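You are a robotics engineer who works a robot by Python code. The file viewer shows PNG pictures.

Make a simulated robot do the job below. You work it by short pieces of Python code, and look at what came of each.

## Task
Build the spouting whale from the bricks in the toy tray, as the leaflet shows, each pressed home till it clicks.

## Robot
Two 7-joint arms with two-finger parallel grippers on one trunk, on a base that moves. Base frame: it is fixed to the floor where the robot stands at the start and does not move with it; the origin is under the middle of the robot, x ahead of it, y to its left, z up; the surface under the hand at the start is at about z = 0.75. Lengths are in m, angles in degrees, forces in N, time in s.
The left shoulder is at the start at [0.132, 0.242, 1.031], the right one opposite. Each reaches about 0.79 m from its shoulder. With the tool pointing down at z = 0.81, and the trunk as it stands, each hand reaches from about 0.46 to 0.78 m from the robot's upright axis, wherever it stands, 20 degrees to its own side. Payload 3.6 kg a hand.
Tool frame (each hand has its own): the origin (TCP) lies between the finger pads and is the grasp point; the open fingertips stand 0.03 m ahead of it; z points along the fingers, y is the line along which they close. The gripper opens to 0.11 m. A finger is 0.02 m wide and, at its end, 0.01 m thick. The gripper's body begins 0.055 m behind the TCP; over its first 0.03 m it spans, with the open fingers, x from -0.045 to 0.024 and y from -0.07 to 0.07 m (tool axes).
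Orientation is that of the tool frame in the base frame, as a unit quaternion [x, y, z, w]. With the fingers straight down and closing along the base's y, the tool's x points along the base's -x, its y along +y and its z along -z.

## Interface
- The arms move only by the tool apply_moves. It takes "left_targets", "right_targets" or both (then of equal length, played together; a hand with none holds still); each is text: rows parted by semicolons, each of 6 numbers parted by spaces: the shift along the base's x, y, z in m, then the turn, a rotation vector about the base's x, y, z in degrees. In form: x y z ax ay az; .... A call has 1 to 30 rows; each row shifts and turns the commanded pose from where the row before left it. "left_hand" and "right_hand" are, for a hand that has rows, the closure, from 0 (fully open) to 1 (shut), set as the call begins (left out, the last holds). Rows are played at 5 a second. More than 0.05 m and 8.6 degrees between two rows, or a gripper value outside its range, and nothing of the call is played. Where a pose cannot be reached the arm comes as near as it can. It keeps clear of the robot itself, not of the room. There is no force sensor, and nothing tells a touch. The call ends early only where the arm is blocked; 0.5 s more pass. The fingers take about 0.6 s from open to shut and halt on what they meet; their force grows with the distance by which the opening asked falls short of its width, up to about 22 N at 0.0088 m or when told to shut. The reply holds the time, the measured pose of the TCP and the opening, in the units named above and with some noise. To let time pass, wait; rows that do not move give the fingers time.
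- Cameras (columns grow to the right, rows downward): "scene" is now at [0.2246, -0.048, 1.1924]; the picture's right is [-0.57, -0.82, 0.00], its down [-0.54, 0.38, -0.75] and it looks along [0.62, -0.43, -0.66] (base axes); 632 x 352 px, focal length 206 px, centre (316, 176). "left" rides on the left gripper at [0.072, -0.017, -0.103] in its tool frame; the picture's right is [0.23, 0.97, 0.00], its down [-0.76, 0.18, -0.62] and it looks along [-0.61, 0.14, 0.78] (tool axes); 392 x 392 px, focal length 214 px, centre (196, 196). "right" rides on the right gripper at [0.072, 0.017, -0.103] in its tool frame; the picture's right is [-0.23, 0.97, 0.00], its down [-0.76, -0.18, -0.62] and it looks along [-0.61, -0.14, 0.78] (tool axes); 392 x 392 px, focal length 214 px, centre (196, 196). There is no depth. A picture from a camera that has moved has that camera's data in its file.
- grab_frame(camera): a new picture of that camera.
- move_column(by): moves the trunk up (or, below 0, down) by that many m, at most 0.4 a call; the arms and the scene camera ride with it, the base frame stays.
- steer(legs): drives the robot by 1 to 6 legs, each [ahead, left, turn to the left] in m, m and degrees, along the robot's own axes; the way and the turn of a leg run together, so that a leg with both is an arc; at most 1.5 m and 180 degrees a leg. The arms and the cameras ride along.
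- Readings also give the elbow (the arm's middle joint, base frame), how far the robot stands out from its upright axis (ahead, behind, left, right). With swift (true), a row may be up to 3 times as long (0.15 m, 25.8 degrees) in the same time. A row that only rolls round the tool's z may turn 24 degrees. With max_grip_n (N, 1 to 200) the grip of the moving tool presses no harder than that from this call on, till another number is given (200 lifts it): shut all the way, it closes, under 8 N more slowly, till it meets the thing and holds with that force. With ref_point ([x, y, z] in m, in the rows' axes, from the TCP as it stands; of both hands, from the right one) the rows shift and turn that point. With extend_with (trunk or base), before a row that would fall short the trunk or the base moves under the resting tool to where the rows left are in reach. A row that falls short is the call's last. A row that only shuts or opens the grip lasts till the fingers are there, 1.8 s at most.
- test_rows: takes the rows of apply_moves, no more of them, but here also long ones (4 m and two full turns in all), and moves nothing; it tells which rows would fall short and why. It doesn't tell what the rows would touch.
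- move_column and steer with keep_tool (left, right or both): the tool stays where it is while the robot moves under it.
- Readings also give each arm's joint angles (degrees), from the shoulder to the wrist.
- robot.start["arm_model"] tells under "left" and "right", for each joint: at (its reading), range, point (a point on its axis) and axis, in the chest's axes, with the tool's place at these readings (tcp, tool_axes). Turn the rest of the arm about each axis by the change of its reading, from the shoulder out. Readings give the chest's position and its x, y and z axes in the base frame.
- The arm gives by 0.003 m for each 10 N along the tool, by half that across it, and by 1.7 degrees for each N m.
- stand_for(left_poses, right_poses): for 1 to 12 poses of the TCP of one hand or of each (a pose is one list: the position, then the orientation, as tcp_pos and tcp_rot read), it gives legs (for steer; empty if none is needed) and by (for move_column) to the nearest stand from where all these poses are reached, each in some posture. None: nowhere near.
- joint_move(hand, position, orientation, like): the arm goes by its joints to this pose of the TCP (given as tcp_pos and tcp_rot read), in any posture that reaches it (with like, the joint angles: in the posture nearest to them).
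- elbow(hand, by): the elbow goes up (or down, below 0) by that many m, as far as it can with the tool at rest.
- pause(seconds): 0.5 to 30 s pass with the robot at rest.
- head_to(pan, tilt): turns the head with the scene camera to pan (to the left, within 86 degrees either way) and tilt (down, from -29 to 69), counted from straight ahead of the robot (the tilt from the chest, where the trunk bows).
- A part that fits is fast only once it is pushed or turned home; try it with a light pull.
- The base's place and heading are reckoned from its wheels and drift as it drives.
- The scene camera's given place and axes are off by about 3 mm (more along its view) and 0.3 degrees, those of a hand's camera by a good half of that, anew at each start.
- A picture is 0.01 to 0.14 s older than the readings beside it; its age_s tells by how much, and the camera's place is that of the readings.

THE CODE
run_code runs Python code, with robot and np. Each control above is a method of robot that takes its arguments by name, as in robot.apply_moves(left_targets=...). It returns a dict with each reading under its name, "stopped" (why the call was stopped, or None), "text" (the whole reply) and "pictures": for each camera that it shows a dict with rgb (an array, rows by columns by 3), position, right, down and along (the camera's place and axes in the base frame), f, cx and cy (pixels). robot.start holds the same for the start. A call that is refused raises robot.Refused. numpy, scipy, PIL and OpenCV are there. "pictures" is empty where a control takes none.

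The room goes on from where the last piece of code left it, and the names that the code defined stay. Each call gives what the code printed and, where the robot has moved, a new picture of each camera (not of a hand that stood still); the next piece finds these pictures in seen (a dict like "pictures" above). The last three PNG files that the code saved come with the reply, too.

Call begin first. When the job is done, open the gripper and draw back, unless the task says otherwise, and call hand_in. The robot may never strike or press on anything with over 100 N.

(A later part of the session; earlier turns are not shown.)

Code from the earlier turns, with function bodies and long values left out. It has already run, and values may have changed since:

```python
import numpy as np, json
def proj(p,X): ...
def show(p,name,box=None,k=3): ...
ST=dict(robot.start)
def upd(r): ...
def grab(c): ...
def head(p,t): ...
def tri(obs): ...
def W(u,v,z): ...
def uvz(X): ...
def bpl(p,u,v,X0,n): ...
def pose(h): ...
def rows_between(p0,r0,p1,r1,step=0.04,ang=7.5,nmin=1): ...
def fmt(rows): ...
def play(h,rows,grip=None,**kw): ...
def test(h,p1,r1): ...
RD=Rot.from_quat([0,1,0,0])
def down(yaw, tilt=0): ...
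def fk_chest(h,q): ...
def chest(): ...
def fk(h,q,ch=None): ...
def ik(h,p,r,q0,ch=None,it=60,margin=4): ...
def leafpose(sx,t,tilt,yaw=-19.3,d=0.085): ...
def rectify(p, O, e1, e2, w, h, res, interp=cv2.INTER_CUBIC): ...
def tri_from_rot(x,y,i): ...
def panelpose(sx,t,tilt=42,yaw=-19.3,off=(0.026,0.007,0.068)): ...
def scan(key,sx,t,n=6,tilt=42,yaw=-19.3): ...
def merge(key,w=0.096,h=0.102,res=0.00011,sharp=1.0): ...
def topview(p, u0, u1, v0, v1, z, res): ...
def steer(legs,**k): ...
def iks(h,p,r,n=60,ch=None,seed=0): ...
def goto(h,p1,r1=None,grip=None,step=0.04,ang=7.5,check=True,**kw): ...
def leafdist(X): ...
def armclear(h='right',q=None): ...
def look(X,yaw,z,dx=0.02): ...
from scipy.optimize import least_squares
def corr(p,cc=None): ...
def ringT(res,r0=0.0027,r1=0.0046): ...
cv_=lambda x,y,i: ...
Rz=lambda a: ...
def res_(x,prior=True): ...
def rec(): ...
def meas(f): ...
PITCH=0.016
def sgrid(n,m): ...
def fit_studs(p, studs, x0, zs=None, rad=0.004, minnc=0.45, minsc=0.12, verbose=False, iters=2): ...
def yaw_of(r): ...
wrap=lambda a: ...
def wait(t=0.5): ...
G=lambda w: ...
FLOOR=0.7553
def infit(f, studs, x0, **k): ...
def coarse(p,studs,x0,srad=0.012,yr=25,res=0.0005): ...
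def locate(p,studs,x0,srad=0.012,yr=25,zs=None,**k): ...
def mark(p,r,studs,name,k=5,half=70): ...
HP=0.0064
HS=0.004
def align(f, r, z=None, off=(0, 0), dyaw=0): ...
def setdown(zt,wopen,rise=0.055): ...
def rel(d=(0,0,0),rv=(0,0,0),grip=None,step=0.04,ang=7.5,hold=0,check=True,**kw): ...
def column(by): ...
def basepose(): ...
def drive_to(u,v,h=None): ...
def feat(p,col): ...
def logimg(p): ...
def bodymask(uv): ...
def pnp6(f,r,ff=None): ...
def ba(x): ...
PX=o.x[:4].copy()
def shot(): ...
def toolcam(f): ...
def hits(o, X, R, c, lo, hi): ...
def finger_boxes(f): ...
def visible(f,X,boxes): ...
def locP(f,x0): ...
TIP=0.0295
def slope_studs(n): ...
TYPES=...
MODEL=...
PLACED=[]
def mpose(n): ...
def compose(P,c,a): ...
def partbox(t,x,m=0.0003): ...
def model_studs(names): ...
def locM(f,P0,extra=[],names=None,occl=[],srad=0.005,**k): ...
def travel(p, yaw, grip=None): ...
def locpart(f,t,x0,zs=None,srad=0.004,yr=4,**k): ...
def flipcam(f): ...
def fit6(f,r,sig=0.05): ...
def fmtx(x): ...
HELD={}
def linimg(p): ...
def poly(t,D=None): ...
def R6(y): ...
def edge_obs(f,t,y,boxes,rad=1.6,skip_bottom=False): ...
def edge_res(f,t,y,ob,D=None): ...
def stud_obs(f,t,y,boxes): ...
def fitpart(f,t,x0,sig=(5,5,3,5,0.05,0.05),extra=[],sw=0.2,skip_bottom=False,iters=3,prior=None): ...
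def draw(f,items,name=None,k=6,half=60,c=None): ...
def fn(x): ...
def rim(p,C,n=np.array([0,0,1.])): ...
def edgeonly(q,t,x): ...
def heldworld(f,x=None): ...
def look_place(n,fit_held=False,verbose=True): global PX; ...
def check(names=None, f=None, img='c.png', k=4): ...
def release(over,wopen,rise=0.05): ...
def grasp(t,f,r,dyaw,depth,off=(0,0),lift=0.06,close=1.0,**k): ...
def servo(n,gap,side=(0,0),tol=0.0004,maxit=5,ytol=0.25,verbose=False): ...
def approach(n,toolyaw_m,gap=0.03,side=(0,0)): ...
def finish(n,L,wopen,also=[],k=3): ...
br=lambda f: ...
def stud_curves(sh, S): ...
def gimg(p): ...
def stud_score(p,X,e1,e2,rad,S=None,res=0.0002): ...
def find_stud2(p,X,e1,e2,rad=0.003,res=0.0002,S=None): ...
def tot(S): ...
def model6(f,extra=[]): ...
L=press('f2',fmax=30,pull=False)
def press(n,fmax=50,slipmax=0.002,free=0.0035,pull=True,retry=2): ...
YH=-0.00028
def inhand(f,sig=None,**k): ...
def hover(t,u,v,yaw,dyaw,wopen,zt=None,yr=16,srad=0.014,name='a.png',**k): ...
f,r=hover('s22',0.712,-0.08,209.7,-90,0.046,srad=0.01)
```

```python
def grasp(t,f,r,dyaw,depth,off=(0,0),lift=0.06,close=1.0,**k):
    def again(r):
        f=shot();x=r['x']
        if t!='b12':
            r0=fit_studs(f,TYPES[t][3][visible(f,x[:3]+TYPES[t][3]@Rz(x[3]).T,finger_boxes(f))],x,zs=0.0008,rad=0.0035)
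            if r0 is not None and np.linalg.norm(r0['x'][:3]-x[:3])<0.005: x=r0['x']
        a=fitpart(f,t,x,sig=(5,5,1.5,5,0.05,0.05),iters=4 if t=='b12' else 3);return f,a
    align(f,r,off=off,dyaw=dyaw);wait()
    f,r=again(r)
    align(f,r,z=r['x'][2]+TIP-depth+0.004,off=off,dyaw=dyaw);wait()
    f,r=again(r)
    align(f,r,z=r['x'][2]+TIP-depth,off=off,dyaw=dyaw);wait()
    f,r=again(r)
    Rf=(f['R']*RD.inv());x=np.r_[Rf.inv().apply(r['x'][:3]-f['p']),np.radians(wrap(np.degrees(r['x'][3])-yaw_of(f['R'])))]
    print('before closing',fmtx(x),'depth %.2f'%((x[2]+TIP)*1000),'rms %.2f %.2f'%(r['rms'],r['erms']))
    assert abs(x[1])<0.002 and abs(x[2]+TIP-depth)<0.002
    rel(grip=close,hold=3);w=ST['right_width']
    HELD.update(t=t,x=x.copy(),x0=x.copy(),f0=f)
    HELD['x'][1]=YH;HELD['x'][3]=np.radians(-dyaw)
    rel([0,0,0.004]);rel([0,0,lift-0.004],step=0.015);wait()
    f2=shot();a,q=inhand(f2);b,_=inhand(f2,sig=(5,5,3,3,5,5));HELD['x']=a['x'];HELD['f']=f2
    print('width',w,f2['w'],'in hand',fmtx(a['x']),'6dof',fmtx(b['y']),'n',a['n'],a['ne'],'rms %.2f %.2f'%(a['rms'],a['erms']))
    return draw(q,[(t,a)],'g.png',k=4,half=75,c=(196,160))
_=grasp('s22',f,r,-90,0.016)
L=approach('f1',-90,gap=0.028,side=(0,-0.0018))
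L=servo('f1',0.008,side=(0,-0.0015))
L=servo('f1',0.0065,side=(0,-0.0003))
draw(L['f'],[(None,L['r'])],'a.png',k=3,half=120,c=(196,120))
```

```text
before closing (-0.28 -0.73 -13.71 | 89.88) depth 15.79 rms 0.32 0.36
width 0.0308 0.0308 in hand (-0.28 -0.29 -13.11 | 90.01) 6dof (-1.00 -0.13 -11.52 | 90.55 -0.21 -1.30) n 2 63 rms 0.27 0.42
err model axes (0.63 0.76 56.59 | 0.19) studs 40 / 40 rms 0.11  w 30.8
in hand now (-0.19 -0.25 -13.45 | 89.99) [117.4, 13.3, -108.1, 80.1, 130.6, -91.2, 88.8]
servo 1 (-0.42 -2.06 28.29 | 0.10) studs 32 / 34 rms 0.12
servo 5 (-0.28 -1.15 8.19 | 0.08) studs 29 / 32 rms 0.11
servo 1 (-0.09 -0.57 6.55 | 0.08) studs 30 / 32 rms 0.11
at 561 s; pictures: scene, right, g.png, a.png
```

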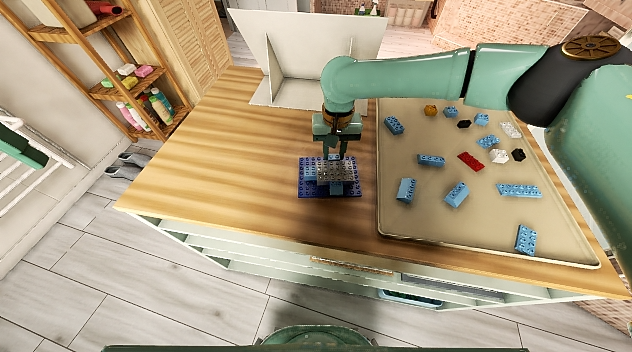

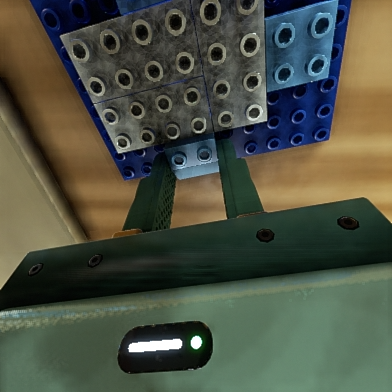

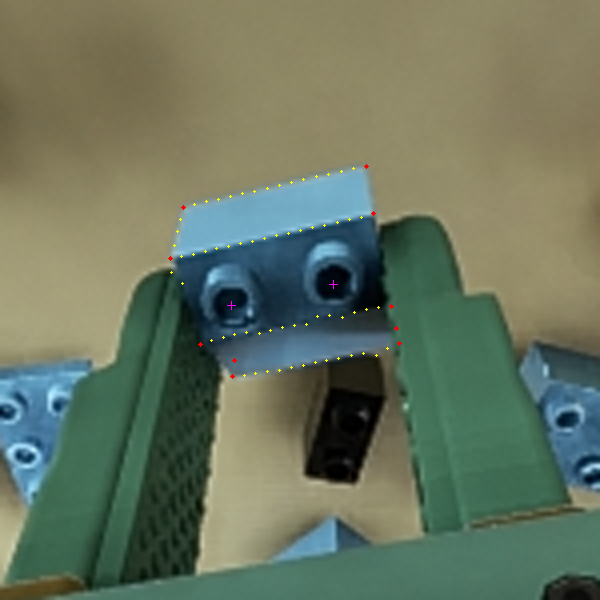

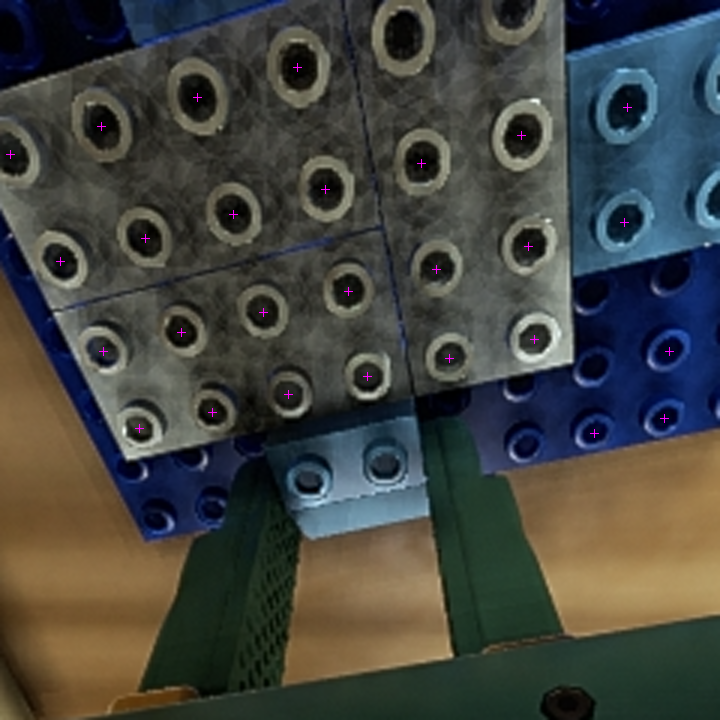

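```python
L=press('f1',fmax=30)
if L['ok']: finish('f1',L,0.044,k=3)
```

```text
6.5/0N(-0.1,-0.6) 5.8/1N(-0.0,-0.1) 4.6/0N(0.1,-0.1) 3.9/1N(0.1,-0.2) 3.5/3N(0.1,-0.1) 3.4/6N(0.1,-0.2) 3.1/10N 2.4/13N 1.3/14N 0.3/16N
clicked (-0.00 -0.13 0.25 | -0.08) slip 0.07
f1 height over seat 0.81 free fit (-0.43 -0.76 -1.88 | 0.18 -1.78 -0.22) studs 2 edges 28 ref 37
plate (739.99 -702.68 760.46 | -97.72)
at 576 s; pictures: scene, right, c.png
```

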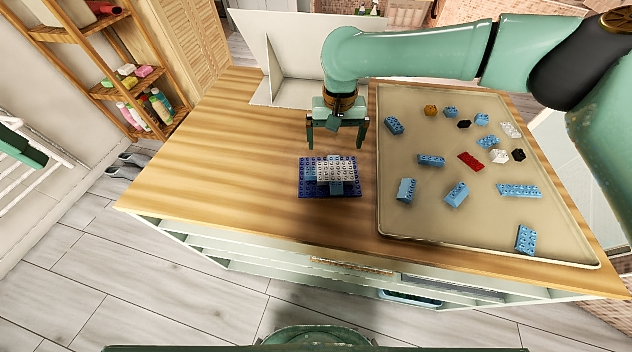

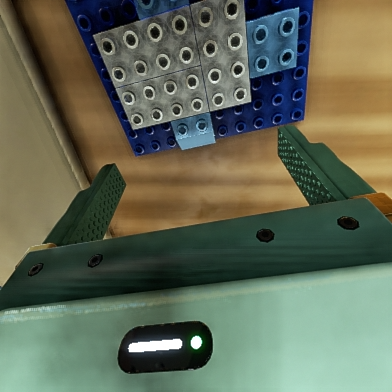

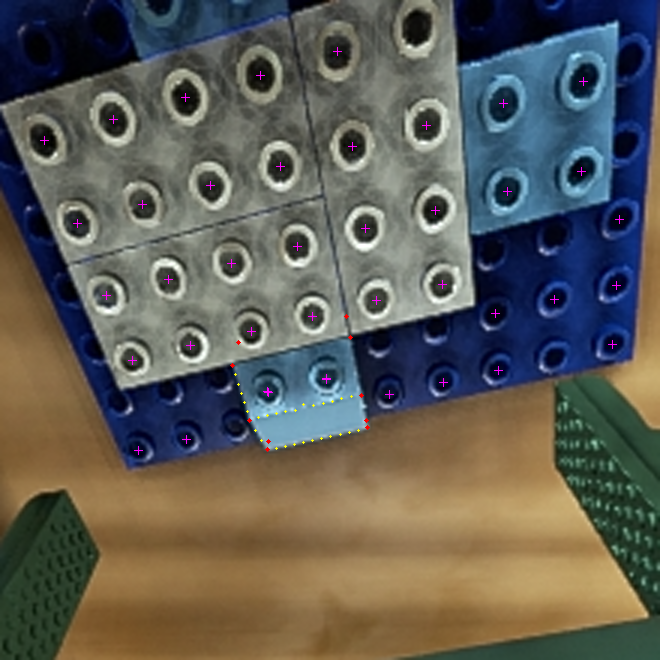

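```python
def thumb(i,j,level,toolyaw_m,fmax,wopen=0.0,start=0.006,rise=0.03,occl=[],skip=[]):
    # press with the fingertips on stud tops at model cell (i,j); level = top of the part, in plates
    c=np.array([(i-4.5)*PITCH,(j-3.5)*PITCH,level*HP]);yaw=np.degrees(PX[3])+toolyaw_m
    T=PX[:3]+Rz(PX[3])@c
    top=max([0]+[mpose(k)[0][2] for k in PLACED+occl])+PX[2];zs=max(top+TIP+0.02,T[2]+TIP+0.025)
    p0=pose('right')[0];near=np.linalg.norm(p0[:2]-T[:2])<0.004 and abs(wrap(yaw_of(pose('right')[1])-yaw))<3
    if not near or abs(ST['right_width']-wopen)>0.003:
        if p0[2]<zs-0.002: rel([0,0,zs-p0[2]])
        travel(np.r_[T[:2],zs],yaw,grip=G(wopen));rel(hold=2)
    def look():
        f=shot();r=locM(f,PX,names=[n for n in PLACED if n not in skip],occl=occl+skip);PX[:]=0.6*PX+0.4*r['x']
        return f,r,f['p']-[0,0,TIP]-(r['x'][:3]+Rz(r['x'][3])@c)
    wait();f,r,e=look();rel(np.r_[-e[:2],0]);rel([0,0,start-e[2]],step=0.008);wait()
    f,r,e=look();rel(np.r_[-0.8*e[:2],0]);wait()
    f,r,e=look();cg=e[2];log=[]
    for k in range(30):
        F=(e[2]-cg)/0.0003;log.append('%.1f/%.0fN'%(e[2]*1000,F))
        if F>fmax: break
        dz=0.0012 if F<4 else 0.002
        rel([0,0,-dz]);cg-=dz;wait();f,r,e=look()
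    print('thumb',(i,j),' '.join(log),'| lateral',(e[:2]*1000).round(1),'studs',r['n'])
    rel([0,0,e[2]-cg+0.002],step=0.004);rel([0,0,rise],step=0.015);return e[2]
thumb(3.5,0.8,3,-90,22,skip=['f1'])
thumb(3.5,6.2,3,-90,22,skip=['f2'])
```

```text
thumb (3.5, 0.8) 6.1/0N 4.5/-2N 3.8/0N 2.0/-2N 1.3/-0N 0.5/1N 0.3/5N 0.2/11N 0.1/17N 0.1/24N | lateral [-0.2  0.2] studs 37
thumb (3.5, 6.2) 6.5/0N 5.9/2N 4.3/1N 2.8/-0N 2.1/1N 0.5/0N 0.4/3N 0.3/7N 0.2/14N 0.3/20N 0.2/27N | lateral [ 0.  -0.8] studs 23
at 608 s; pictures: scene, right
```

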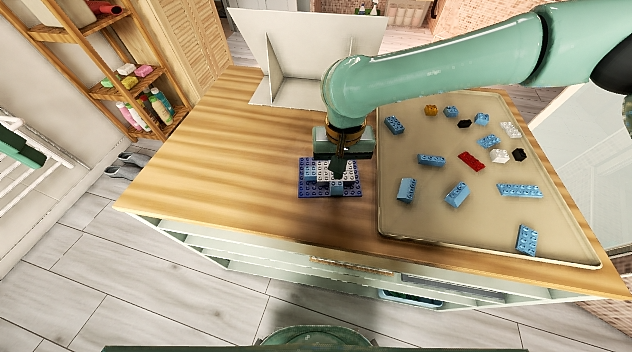

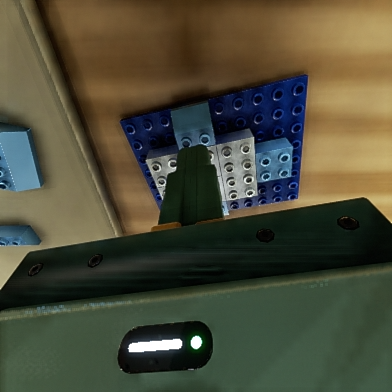

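```python
TIP=0.0297
f,r=hover('p24',1.027,0.015,135,0,0.046,zt=0.825,yr=20,srad=0.012)
```

```text
p24 uvz [1.0275 0.0235 0.7645] yaw 133.6 n 8 49 rms 0.15 0.13 sc 0.68 [137.2, 102.6, -123.4, 128.3, 119.1, -111.3, 99.4]
at 613 s; pictures: scene, right, a.png
```

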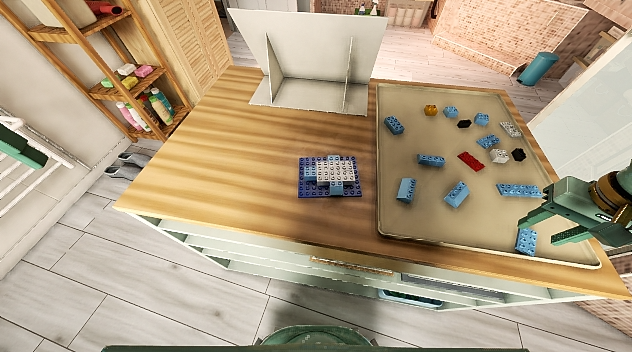

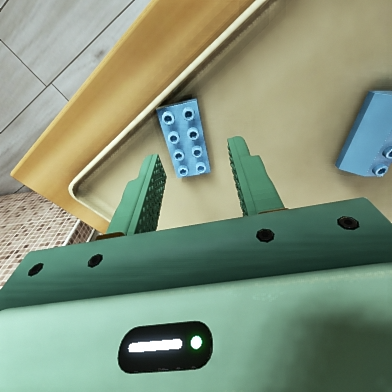

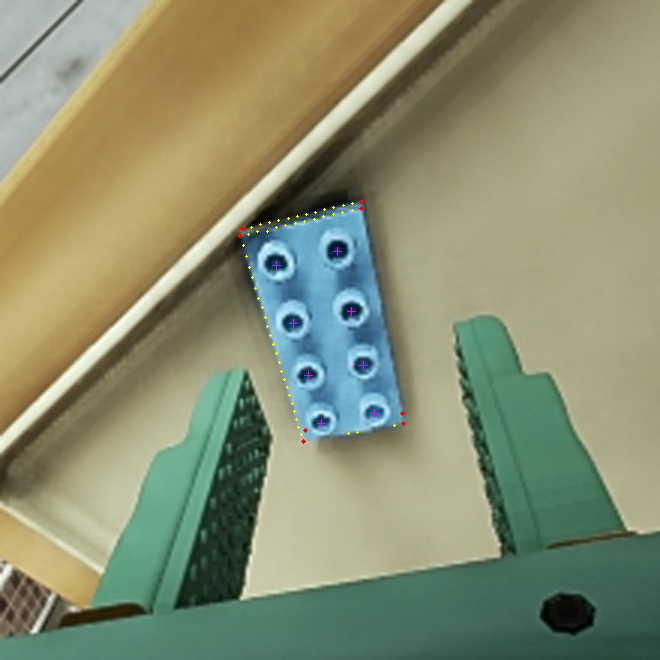

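```python
_=grasp('p24',f,r,0,0.0084)
L=approach('pA',0,gap=0.02)
L=servo('pA',0.0065)
draw(L['f'],[(None,L['r'])],'a.png',k=3,half=120,c=(196,120))
```

```text
before closing (-0.07 0.06 -21.10 | 0.24) depth 8.60 rms 0.13 0.14
width 0.0309 0.0309 in hand (-0.15 -0.30 -21.02 | 0.09) 6dof (-0.34 -0.31 -20.47 | 0.31 1.05 0.97) n 8 51 rms 0.23 0.29
err model axes (-2.60 -1.23 43.52 | 0.23) studs 29 / 29 rms 0.12  w 30.9
in hand now (-0.27 -0.27 -20.75 | 0.07) [109.3, 15.7, -95.3, 88.0, 124.6, -102.9, 12.3]
servo 3 (-0.31 0.26 19.92 | -0.14) studs 28 / 28 rms 0.14
servo 1 (-0.11 -0.24 6.20 | -0.14) studs 30 / 30 rms 0.15
at 630 s; pictures: scene, right, g.png, a.png
```

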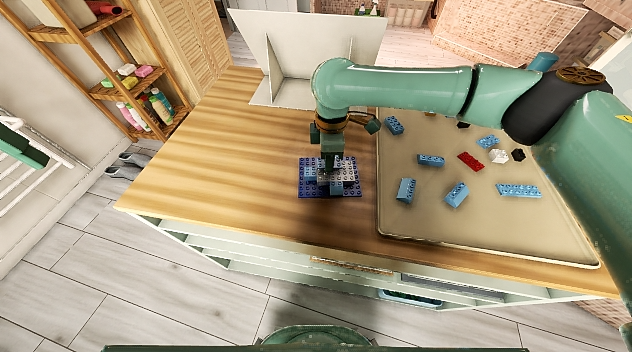

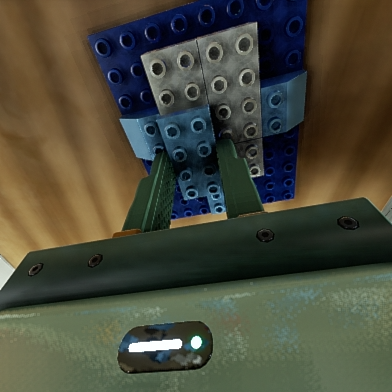

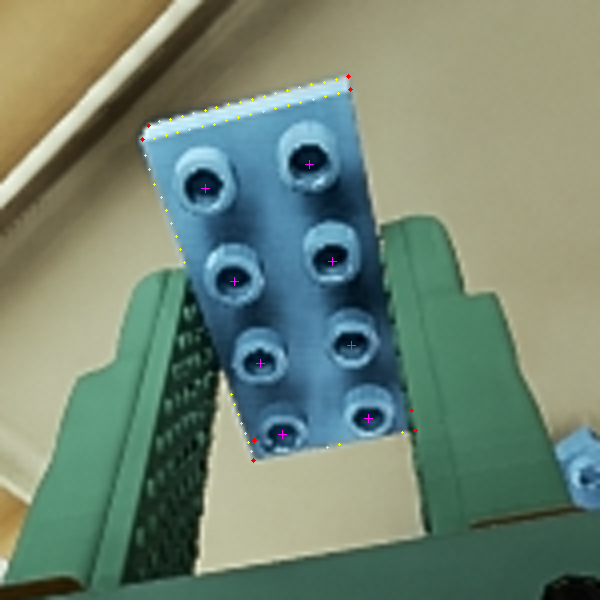

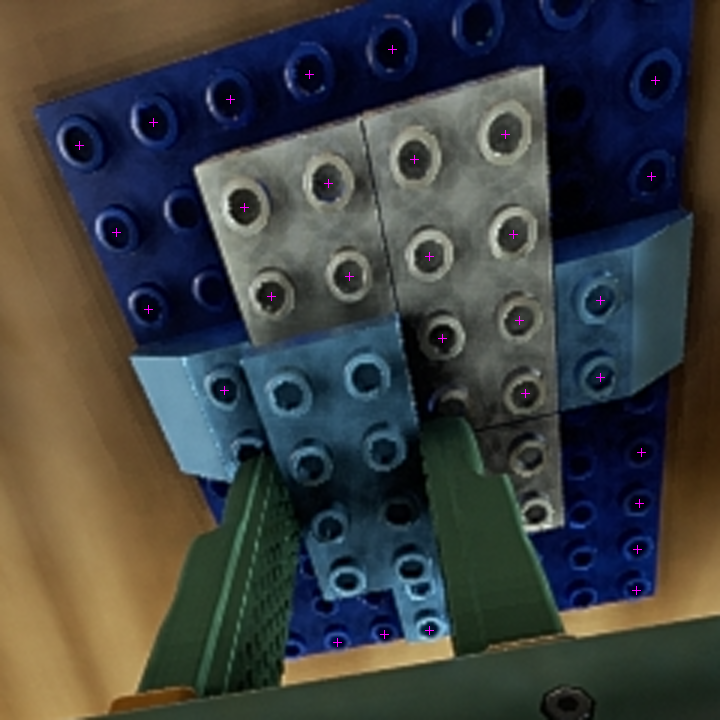

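```python
L=press('pA',fmax=9)
if not L['stuck']:
    release(L['over']-0.0003,0.042,rise=0.035);HELD.clear()
    PLACED.append('pA');rel(grip=0,hold=2);check(['pA'],k=3)
```

```text
6.2/0N(-0.1,-0.2) 5.4/0N(-0.1,-0.1) 4.3/0N(-0.0,-0.1) 2.8/-1N(0.4,-0.0) 2.8/2N(0.5,-0.1) 2.7/5N(0.5,-0.1) 2.6/8N(0.5,-0.1) 2.6/13N
NO CLICK SEEN (0.46 -0.07 2.57 | -0.15) slip 0.01
pA height over seat 3.33 free fit (0.29 -0.03 2.94 | -0.00 -0.81 0.11) studs 8 edges 39 ref 46
plate (739.20 -703.80 761.10 | -97.68)
at 642 s; pictures: scene, right, c.png
```

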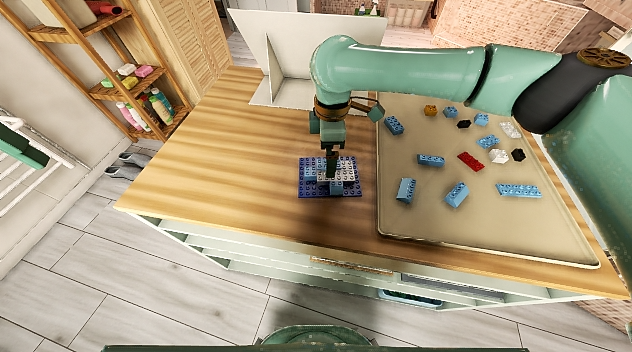

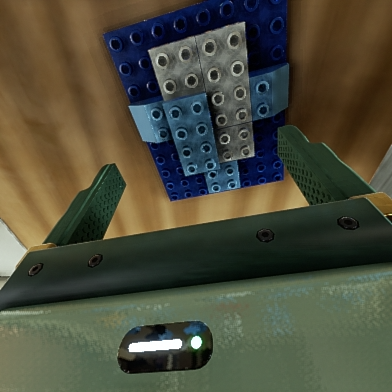

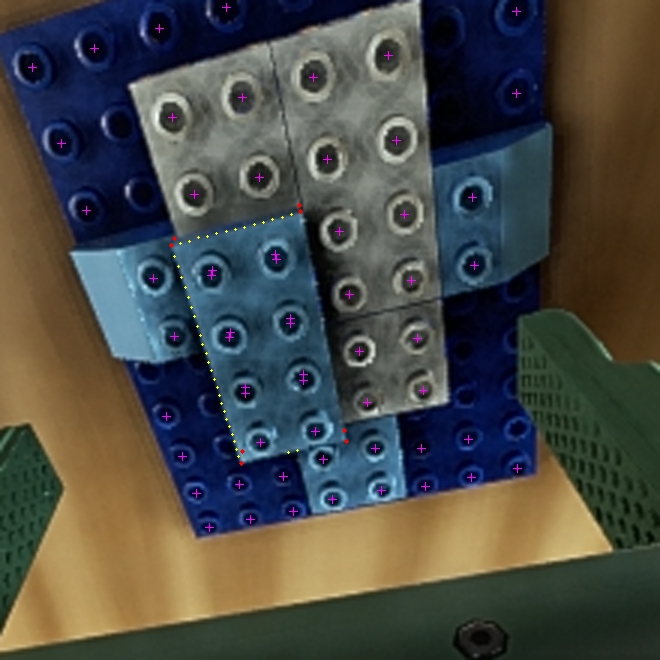

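```python
def thumb(i,j,level,toolyaw_m,fmax,wopen=0.0,start=0.007,rise=0.03,occl=[],skip=[],need=None):
    c=np.array([(i-4.5)*PITCH,(j-3.5)*PITCH,level*HP]);yaw=np.degrees(PX[3])+toolyaw_m
    T=PX[:3]+Rz(PX[3])@c
    top=max([0]+[mpose(k)[0][2] for k in PLACED+occl])+PX[2];zs=max(top+TIP+0.02,T[2]+TIP+0.025)
    p0=pose('right')[0]
    if p0[2]<zs-0.002: rel([0,0,zs-p0[2]])
    travel(np.r_[T[:2],zs],yaw,grip=G(wopen));rel(hold=3)
    def look():
        f=shot();r=locM(f,PX,names=[n for n in PLACED if n not in skip],occl=occl+skip);PX[:]=0.6*PX+0.4*r['x']
        return f,r,f['p']-[0,0,TIP]-(r['x'][:3]+Rz(r['x'][3])@c)
    wait();f,r,e=look();rel(np.r_[-e[:2],0]);rel([0,0,start-e[2]],step=0.008);wait()
    f,r,e=look();rel(np.r_[-0.8*e[:2],0]);wait()
    f,r,e=look();cg=e[2];log=[];prev=9
    for k in range(30):
        F=(e[2]-cg)/0.0003;log.append('%.1f/%.0fN'%(e[2]*1000,F))
        if F>fmax or (need and e[2]<0.0006 and prev-e[2]<0.00025 and F>need): break
        dz=0.0012 if F<4 else 0.0015;prev=e[2]
        rel([0,0,-dz]);cg-=dz;wait();f,r,e=look()
    print('thumb',(i,j),' '.join(log),'| lateral',(e[:2]*1000).round(1),'studs',r['n'])
    rel([0,0,e[2]-cg+0.002],step=0.004);rel([0,0,rise],step=0.015);return e[2]
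z=thumb(4.5,2.5,4,0,48,skip=['pA'],need=20)
rel(grip=0,hold=3);check(['pA'],k=3)
```

```text
thumb (4.5, 2.5) 7.1/0N 5.4/-2N 4.3/-2N 3.5/-0N 3.4/3N 3.4/8N 3.4/12N 3.3/17N 3.1/22N 3.1/26N 2.9/31N 2.7/35N -0.0/31N -0.0/36N | lateral [-0.3  0.3] studs 36
pA height over seat -0.09 free fit (0.20 -0.10 -0.27 | -0.16 -0.31 0.11) studs 8 edges 46 ref 46
plate (739.17 -704.81 761.15 | -97.65)
at 663 s; pictures: scene, right, c.png
```

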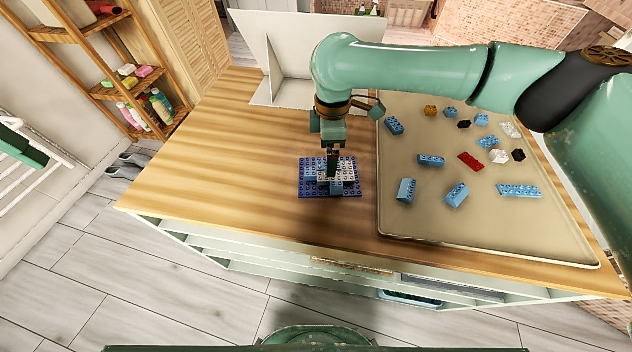

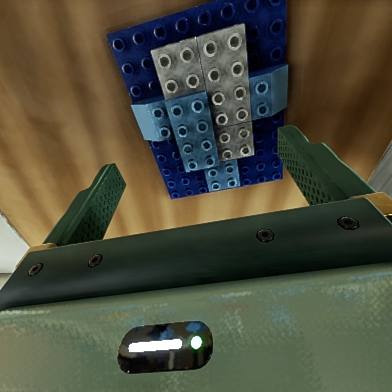

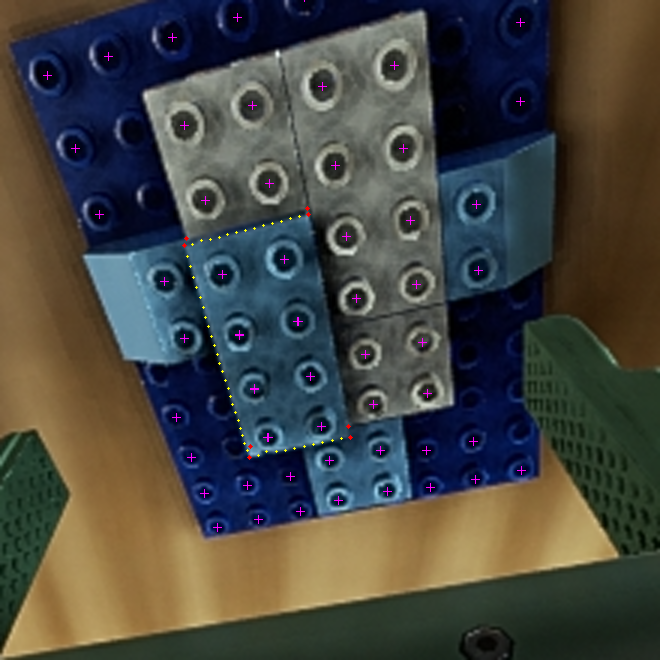

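```python
def reloc(img='r.png'):
    top=max([0]+[mpose(k)[0][2] for k in PLACED])+PX[2];zs=max(0.87,top+0.075)
    if pose('right')[0][2]<zs: rel([0,0,zs-pose('right')[0][2]])
    travel(np.r_[PX[:2]+Rz(PX[3])[:2,0]*0.02,zs],np.degrees(PX[3]),grip=0 if not HELD else None);wait()
    f=shot();ex_=[partbox(HELD['t'],heldworld(f),0.001)] if HELD else []
    r=locM(f,PX,extra=ex_,srad=0.0075);r=locM(f,r['x'],extra=ex_,srad=0)
    print('model moved by',fmtx(r['x']-PX),'studs',r['n'],'/',r['nvis'],'rms %.2f'%r['rms'],ST['right_joint angles']);PX[:]=r['x']
    if img: draw(f,[(None,r)],img,k=3,half=110,c=(196,110))
rel([0,0,0.04])
b=uvz(basepose()[0]);drive_to(b[0]-0.055,b[1]+0.03)
reloc()
f,r=hover('p24',0.72,0.033,107.6,90,0.078,zt=0.828,yr=14,srad=0.012)
```

```text
[1.2155, -0.7751, 170.7] [0.618, 0.309, 0.518, 0.355]
uv [ 1.4034 -0.3298  0.    ]
model moved by (0.27 1.44 1.21 | 0.09) studs 54 / 55 rms 0.19 [113.7, 7.9, -96.4, 94.7, 128.0, -101.4, 25.7]
p24 uvz [0.7262 0.0324 0.7658] yaw 107.1 n 8 95 rms 0.09 0.17 sc 0.74 [108.5, 54.6, -100.2, 61.9, 125.7, -99.9, 10.5]
at 671 s; pictures: scene, right, left, r.png, a.png
```

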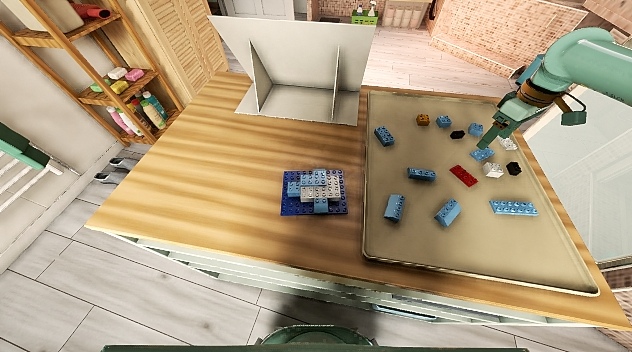

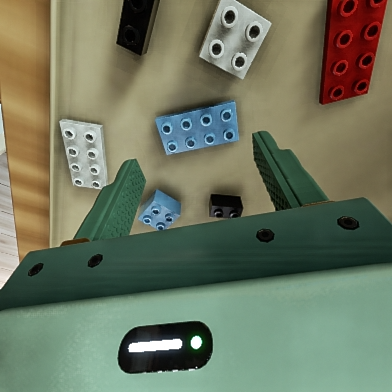

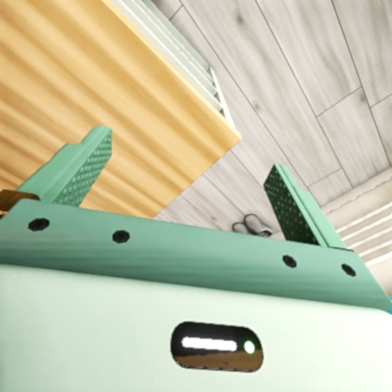

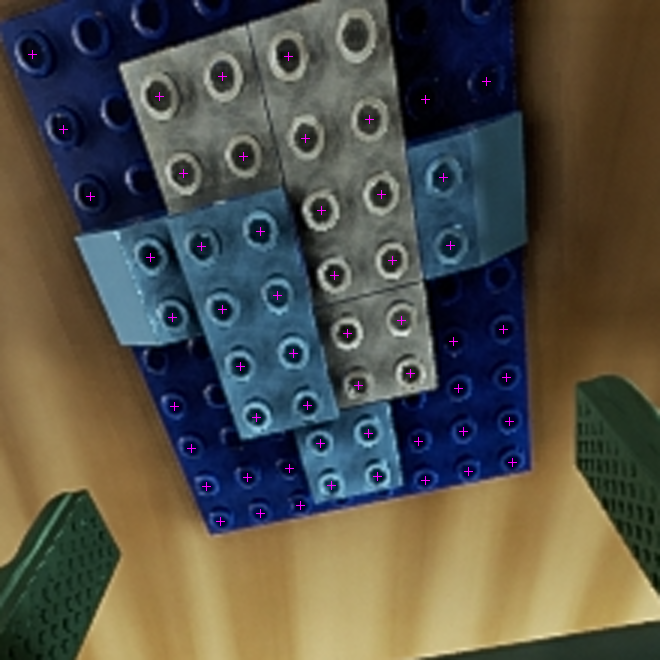

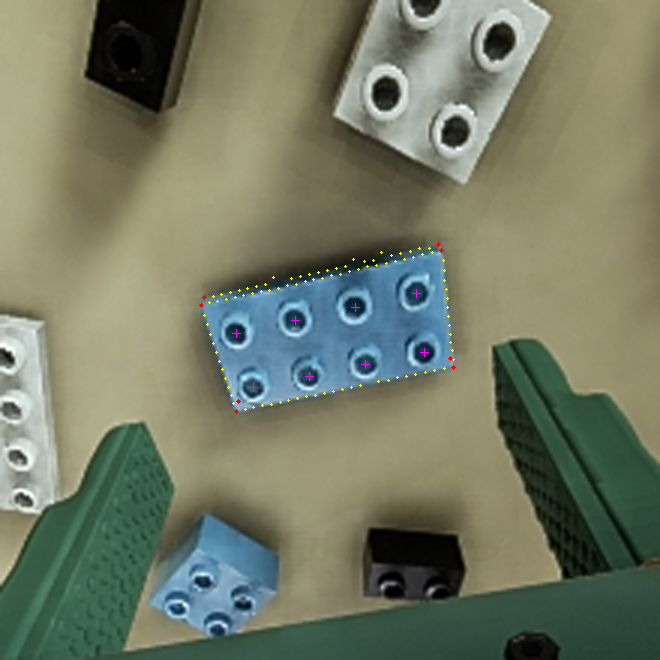

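```python
_=grasp('p24',f,r,90,0.0084)
L=approach('pB',-90,gap=0.018,side=(0,0.0012))
L=servo('pB',0.0085,side=(0,0.0012))
rel([0,0,0.0056-L['e'][2]]);wait();L=look_place('pB')
draw(L['f'],[(None,L['r'])],'a.png',k=3,half=120,c=(196,120))
```

```text
before closing (-0.48 0.38 -21.50 | -90.12) depth 8.20 rms 0.23 0.16
width 0.0631 0.0631 in hand (0.20 -0.30 -21.86 | -90.10) 6dof (0.19 -0.35 -21.74 | -90.03 -1.18 0.58) n 8 78 rms 0.27 0.26
err model axes (-0.06 3.40 43.89 | -0.34) studs 21 / 23 rms 0.14  w 63.1
in hand now (0.19 -0.30 -21.72 | -90.08) [121.6, 9.7, -108.0, 101.9, 127.1, -86.2, 111.4]
servo 2 (0.14 1.41 18.24 | 0.13) studs 24 / 25 rms 0.15
servo 1 (0.35 1.14 8.22 | 0.11) studs 24 / 24 rms 0.18
err model axes (0.53 0.75 5.58 | 0.10) studs 27 / 28 rms 0.16  w 63.1
at 688 s; pictures: scene, right, g.png, a.png
```

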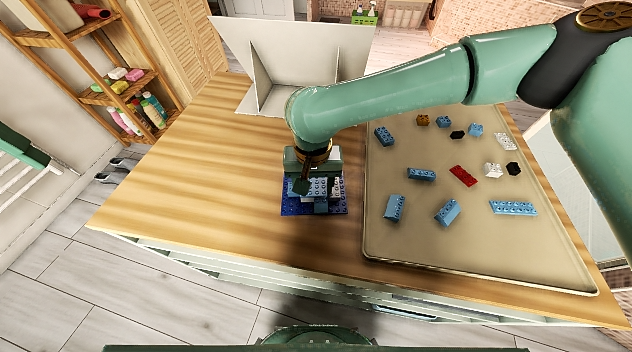

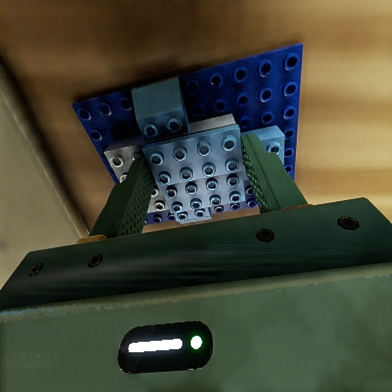

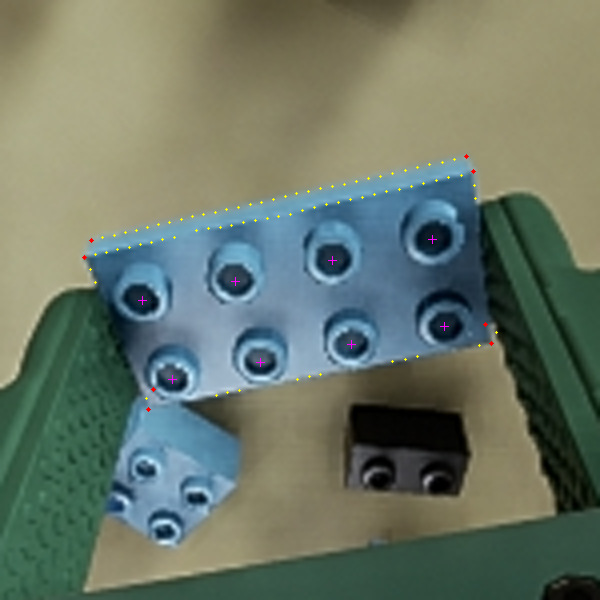

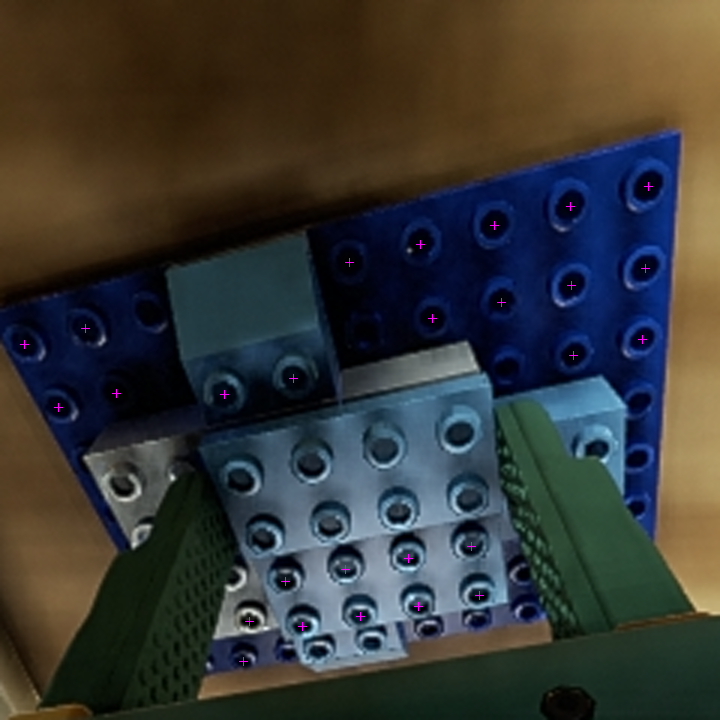

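```python
def seat_plate(n,wopen,ty,fmax=50,at=None):
    L=press(n,fmax=8)
    if L['stuck']: return False
    release(L['over']-0.0002,wopen,rise=0.035);HELD.clear();PLACED.append(n)
    rel(grip=0,hold=2);f=shot();r=locM(f,PX,names=PLACED[:-1],occl=[n]);T=compose(r['x'],*mpose(n));T[2]+=0.003
    b=fitpart(f,MODEL[n][0],T,sig=(3,3,5,3,3,3),skip_bottom=True);e=b['y']-np.r_[T,0,0];e[:3]=Rz(-r['x'][3])@e[:3];e[2]+=0.003
    print('resting',fmtx(e))
    if np.linalg.norm(e[:2])>0.001 or np.abs(np.degrees(e[3:])).max()>2.2: draw(f,[(MODEL[n][0],b)],'c.png',k=4,half=90);return False
    t,i,j,lv,a=MODEL[n];i,j=at or (i,j)
    z=thumb(i,j,lv+TYPES[t][2],ty,fmax,skip=[n],need=20)
    rel(grip=0,hold=3);check([n],k=3);return z<0.0006
print(seat_plate('pB',0.072,-90))
```

```text
5.6/0N(0.5,0.7) 4.5/-0N(-0.2,0.3) 3.7/0N(-0.9,0.2) 3.5/3N(-0.3,0.5) 3.5/6N(-0.3,0.4) 3.4/11N
NO CLICK SEEN (-0.27 0.30 3.39 | 0.06) slip 0.03
resting (-0.08 1.25 3.87 | 0.14 0.34 -0.21)
False
at 699 s; pictures: scene, right, c.png
```

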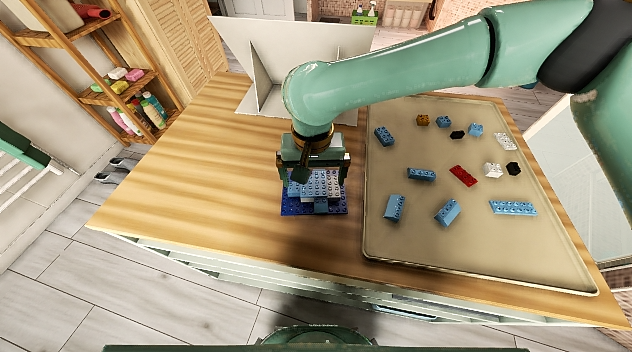

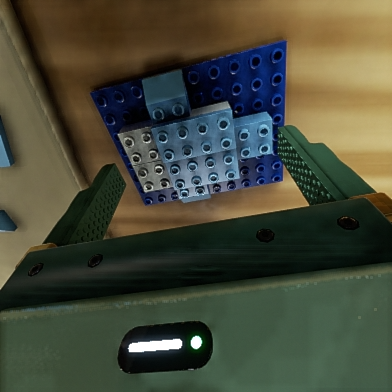

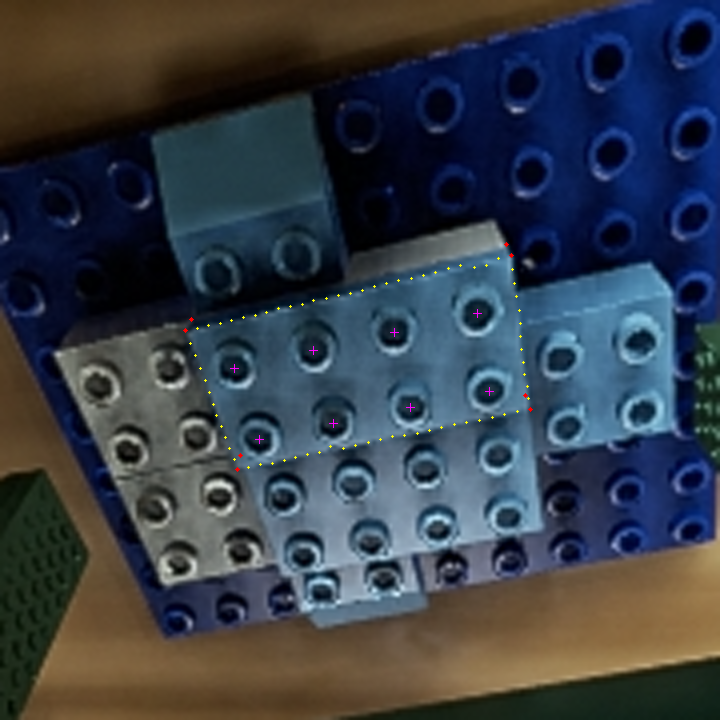

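```python
def resting(n,f=None,g=0.0035):
    f=f or shot();r=locM(f,PX,names=[m for m in PLACED if m!=n],occl=[n]);T=compose(r['x'],*mpose(n));T0=T.copy();T[2]+=g
    b=fitpart(f,MODEL[n][0],T,sig=(3,3,3,3,0.05,0.05),skip_bottom=True);e=b['x']-T0;e[:3]=Rz(-r['x'][3])@e[:3]
    print('resting',fmtx(e),'rms %.2f %.2f'%(b['rms'],b['erms']));return f,b,e
resting('pB')
T=compose(PX,*mpose('pB'));travel(np.r_[T[:2],pose('right')[0][2]],np.degrees(PX[3]));wait()
f,b,e=resting('pB');draw(f,[('p24',b)],'c.png',k=5,half=80)
```

```text
resting (-0.08 1.20 3.73 | 0.07) rms 0.14 0.23
resting (0.22 1.25 3.65 | 0.10) rms 0.10 0.11
at 703 s; pictures: scene, right, c.png
```

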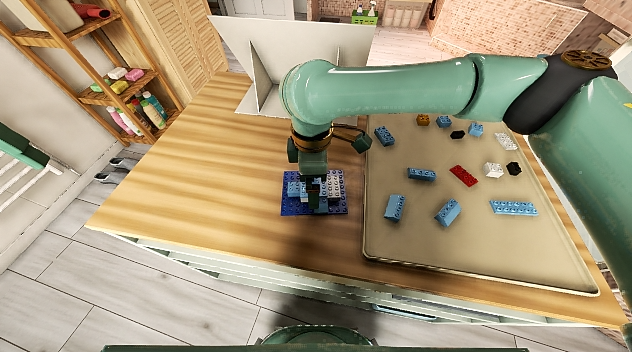

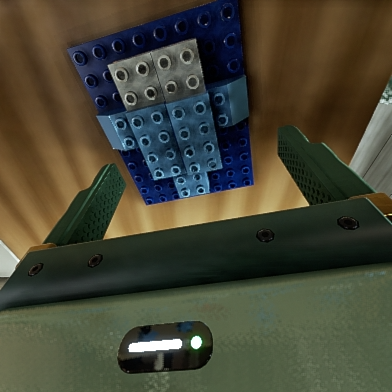

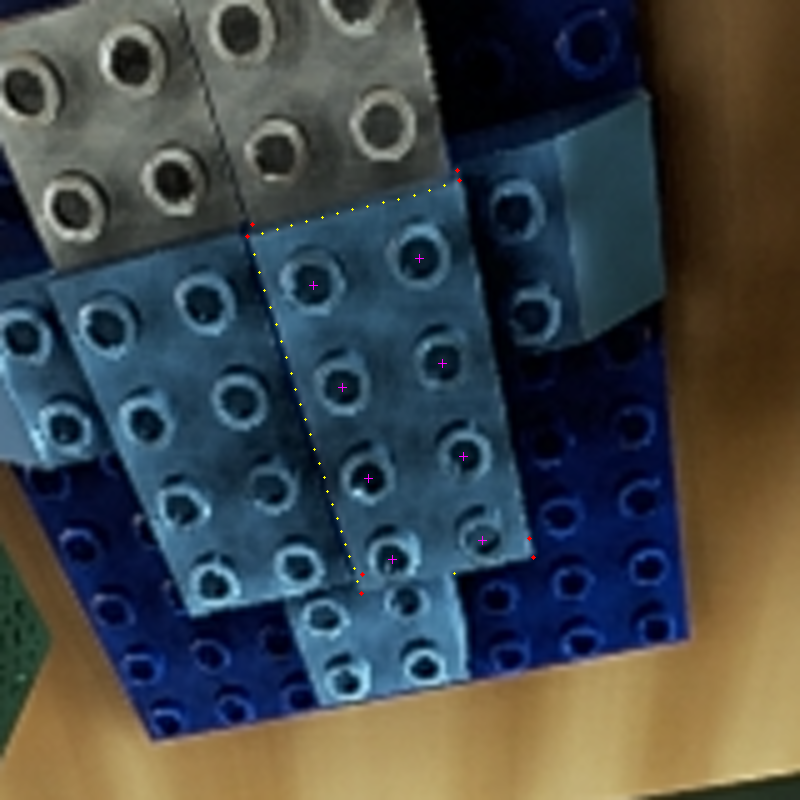

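```python
def tip_to(i,j,level,dz,skip=[],n=2):
    c=np.array([(i-4.5)*PITCH,(j-3.5)*PITCH,level*HP+dz])
    for k in range(n):
        f=shot();r=locM(f,PX,names=[m for m in PLACED if m not in skip],occl=skip);e=f['p']-[0,0,TIP]-(r['x'][:3]+Rz(r['x'][3])@c)
        dy=(yaw_of(f['R'])-np.degrees(r['x'][3])+45)%90-45
        if np.linalg.norm(e)<0.0005: break
        rel(-e,[0,0,-dy],step=0.006);wait()
    f=shot();r=locM(f,PX,names=[m for m in PLACED if m not in skip],occl=skip);e=f['p']-[0,0,TIP]-(r['x'][:3]+Rz(r['x'][3])@c)
    print('tip err',(Rz(-r['x'][3])@e*1000).round(2));return e
rel(grip=G(0.076),hold=2)
tip_to(4.5,3.5,3,0.012,['pB']);e=tip_to(4.5,3.5,3,0.004,['pB']);e=tip_to(4.5,3.5,3,0.0011,['pB'],n=3)
if abs(e[2])<0.0006:
    rel(grip=G(0.060),hold=8,max_grip_n=3);print(ST['right_width']);resting('pB')
    rel(grip=G(0.076),hold=3,max_grip_n=200);f,b,e=resting('pB')
    rel([0,0,0.035],step=0.006);rel(grip=0,hold=2);f,b,e=resting('pB');draw(f,[('p24',b)],'c.png',k=4,half=80)
```

```text
tip err [ 0.24 -0.09 -0.41]
tip err [0.21 0.15 0.17]
tip err [-0.41 -0.5   0.26]
0.0632
resting (0.22 -0.09 3.35 | 0.10) rms 0.06 0.16
resting (0.22 -0.04 3.34 | 0.17) rms 0.08 0.16
resting (0.22 0.00 3.40 | 0.28) rms 0.08 0.17
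at 718 s; pictures: scene, right, c.png
```

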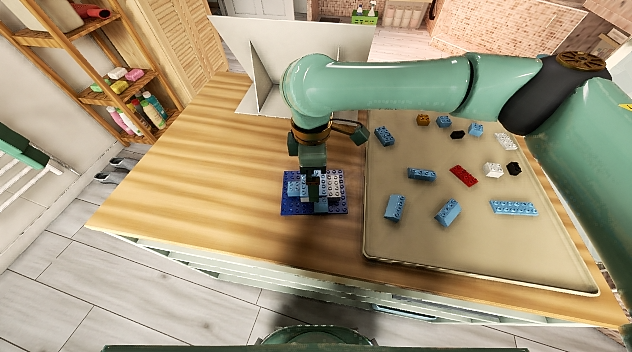

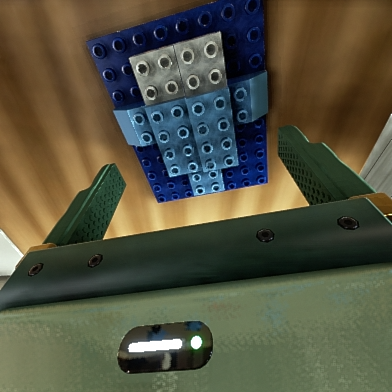

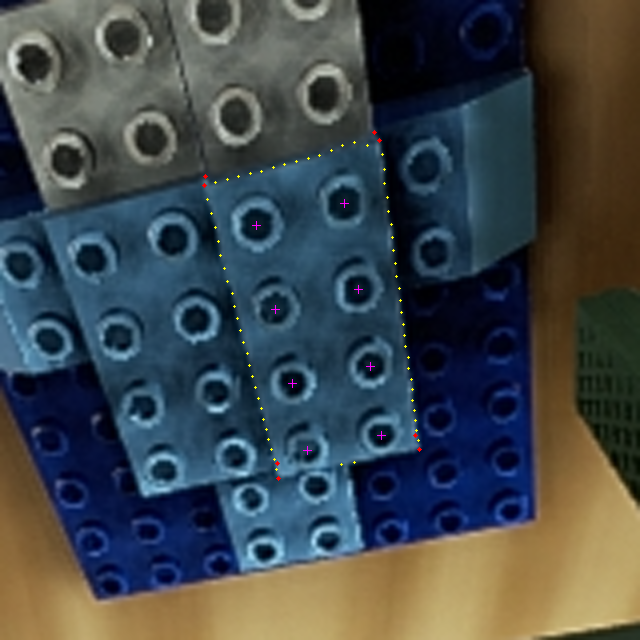

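```python
z=thumb(4.5,4.5,4,0,48,skip=['pB'],need=20)
rel(grip=0,hold=3);check(['pB'],k=3)
if z<0.0006: f,r=hover('p24',0.81,-0.035,195,90,0.078,zt=0.828,yr=14,srad=0.012)
```

```text
thumb (4.5, 4.5) 6.3/0N 5.2/1N 4.7/3N 3.6/3N 3.5/7N 3.4/11N 3.2/16N 3.1/20N 2.9/25N 2.8/29N 0.5/27N 0.1/30N 0.0/35N | lateral [ 0.  -0.3] studs 35
pB height over seat -0.20 free fit (0.26 -0.03 -0.15 | 0.23 0.80 0.42) studs 8 edges 23 ref 52
plate (738.36 -703.88 760.90 | -97.64)
p24 uvz [ 0.8175 -0.0385  0.7635] yaw 199.3 n 8 92 rms 0.26 0.13 sc 0.70 [93.9, 65.7, -79.2, 97.0, 120.0, -109.3, -48.5]
at 743 s; pictures: scene, right, c.png, a.png
```

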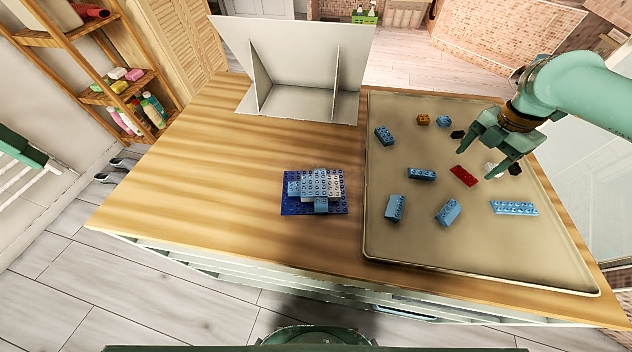

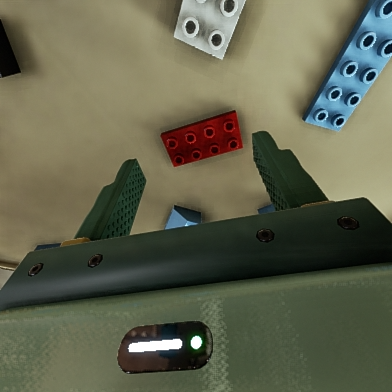

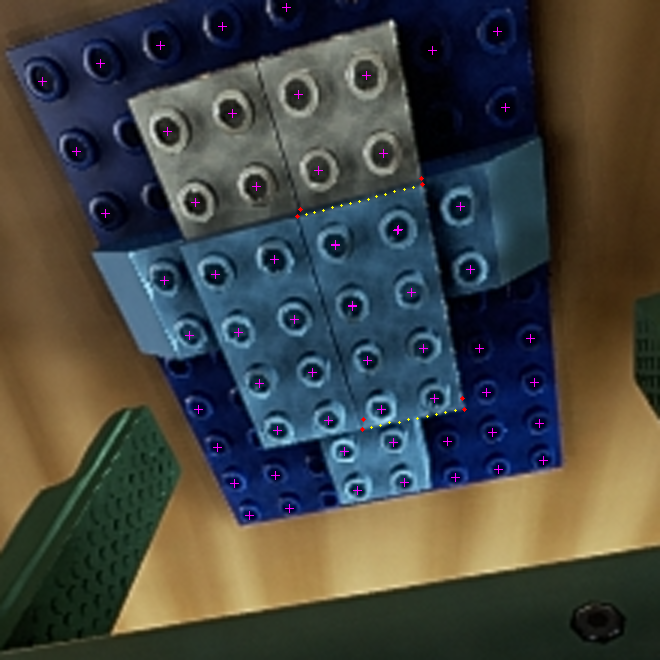

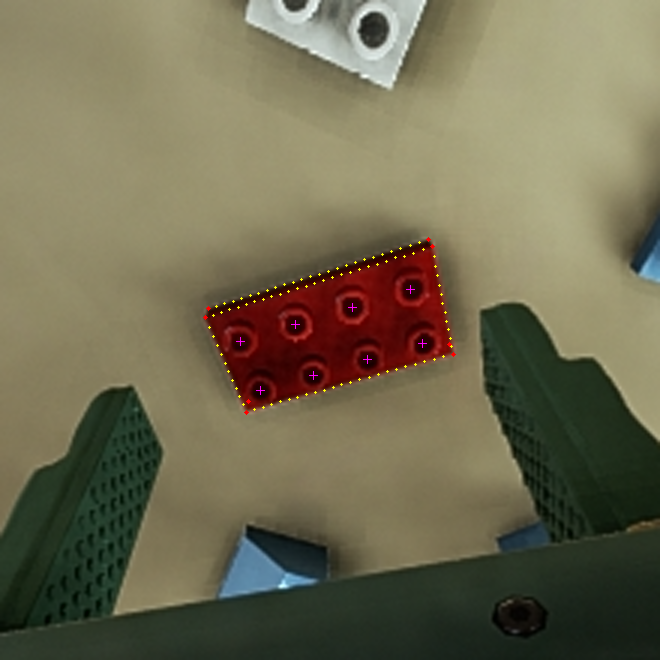

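```python
_=grasp('p24',f,r,90,0.0086)
def studs_only(f):
    q=flipcam(f);S=TYPES[HELD['t']][3];S=S[visible(q,HELD['x'][:3]+S@Rz(HELD['x'][3]).T,finger_boxes(q))]
    a=fit_studs(q,S,HELD['x'],rad=0.002);print('   studs only',fmtx(a['x']),a['n'],'%.2f'%a['rms']);return a
studs_only(HELD['f0']);studs_only(HELD['f'])
L=approach('red',0,gap=0.018,side=(-0.0012,0));studs_only(L['f'])
L=servo('red',0.0085,side=(-0.0012,0));studs_only(L['f'])
draw(L['f'],[(None,L['r'])],'a.png',k=3,half=120,c=(196,120))
```

```text
before closing (0.10 0.23 -20.88 | -90.16) depth 8.82 rms 0.13 0.20
width 0.0629 0.0629 in hand (0.04 -0.27 -21.16 | -90.02) 6dof (0.15 -0.27 -21.44 | -90.25 0.48 -0.49) n 8 78 rms 0.24 0.18
   studs only (-0.26 0.32 -20.18 | -89.98) 8 0.08
   studs only (-0.56 -0.09 -19.88 | -89.93) 8 0.12
err model axes (-1.31 -0.15 43.01 | -0.20) studs 28 / 28 rms 0.13  w 62.9
in hand now (-0.01 -0.29 -21.10 | -89.99) [106.9, 20.7, -91.9, 104.6, 123.6, -106.9, 26.1]
servo 4 (-1.44 0.00 17.90 | -0.15) studs 21 / 21 rms 0.14
   studs only (-0.45 -0.22 -20.18 | -90.11) 8 0.16
servo 1 (-1.21 -0.10 8.59 | -0.08) studs 16 / 16 rms 0.16
   studs only (-0.42 -0.26 -20.20 | -90.17) 8 0.16
at 761 s; pictures: scene, right, g.png, a.png
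```

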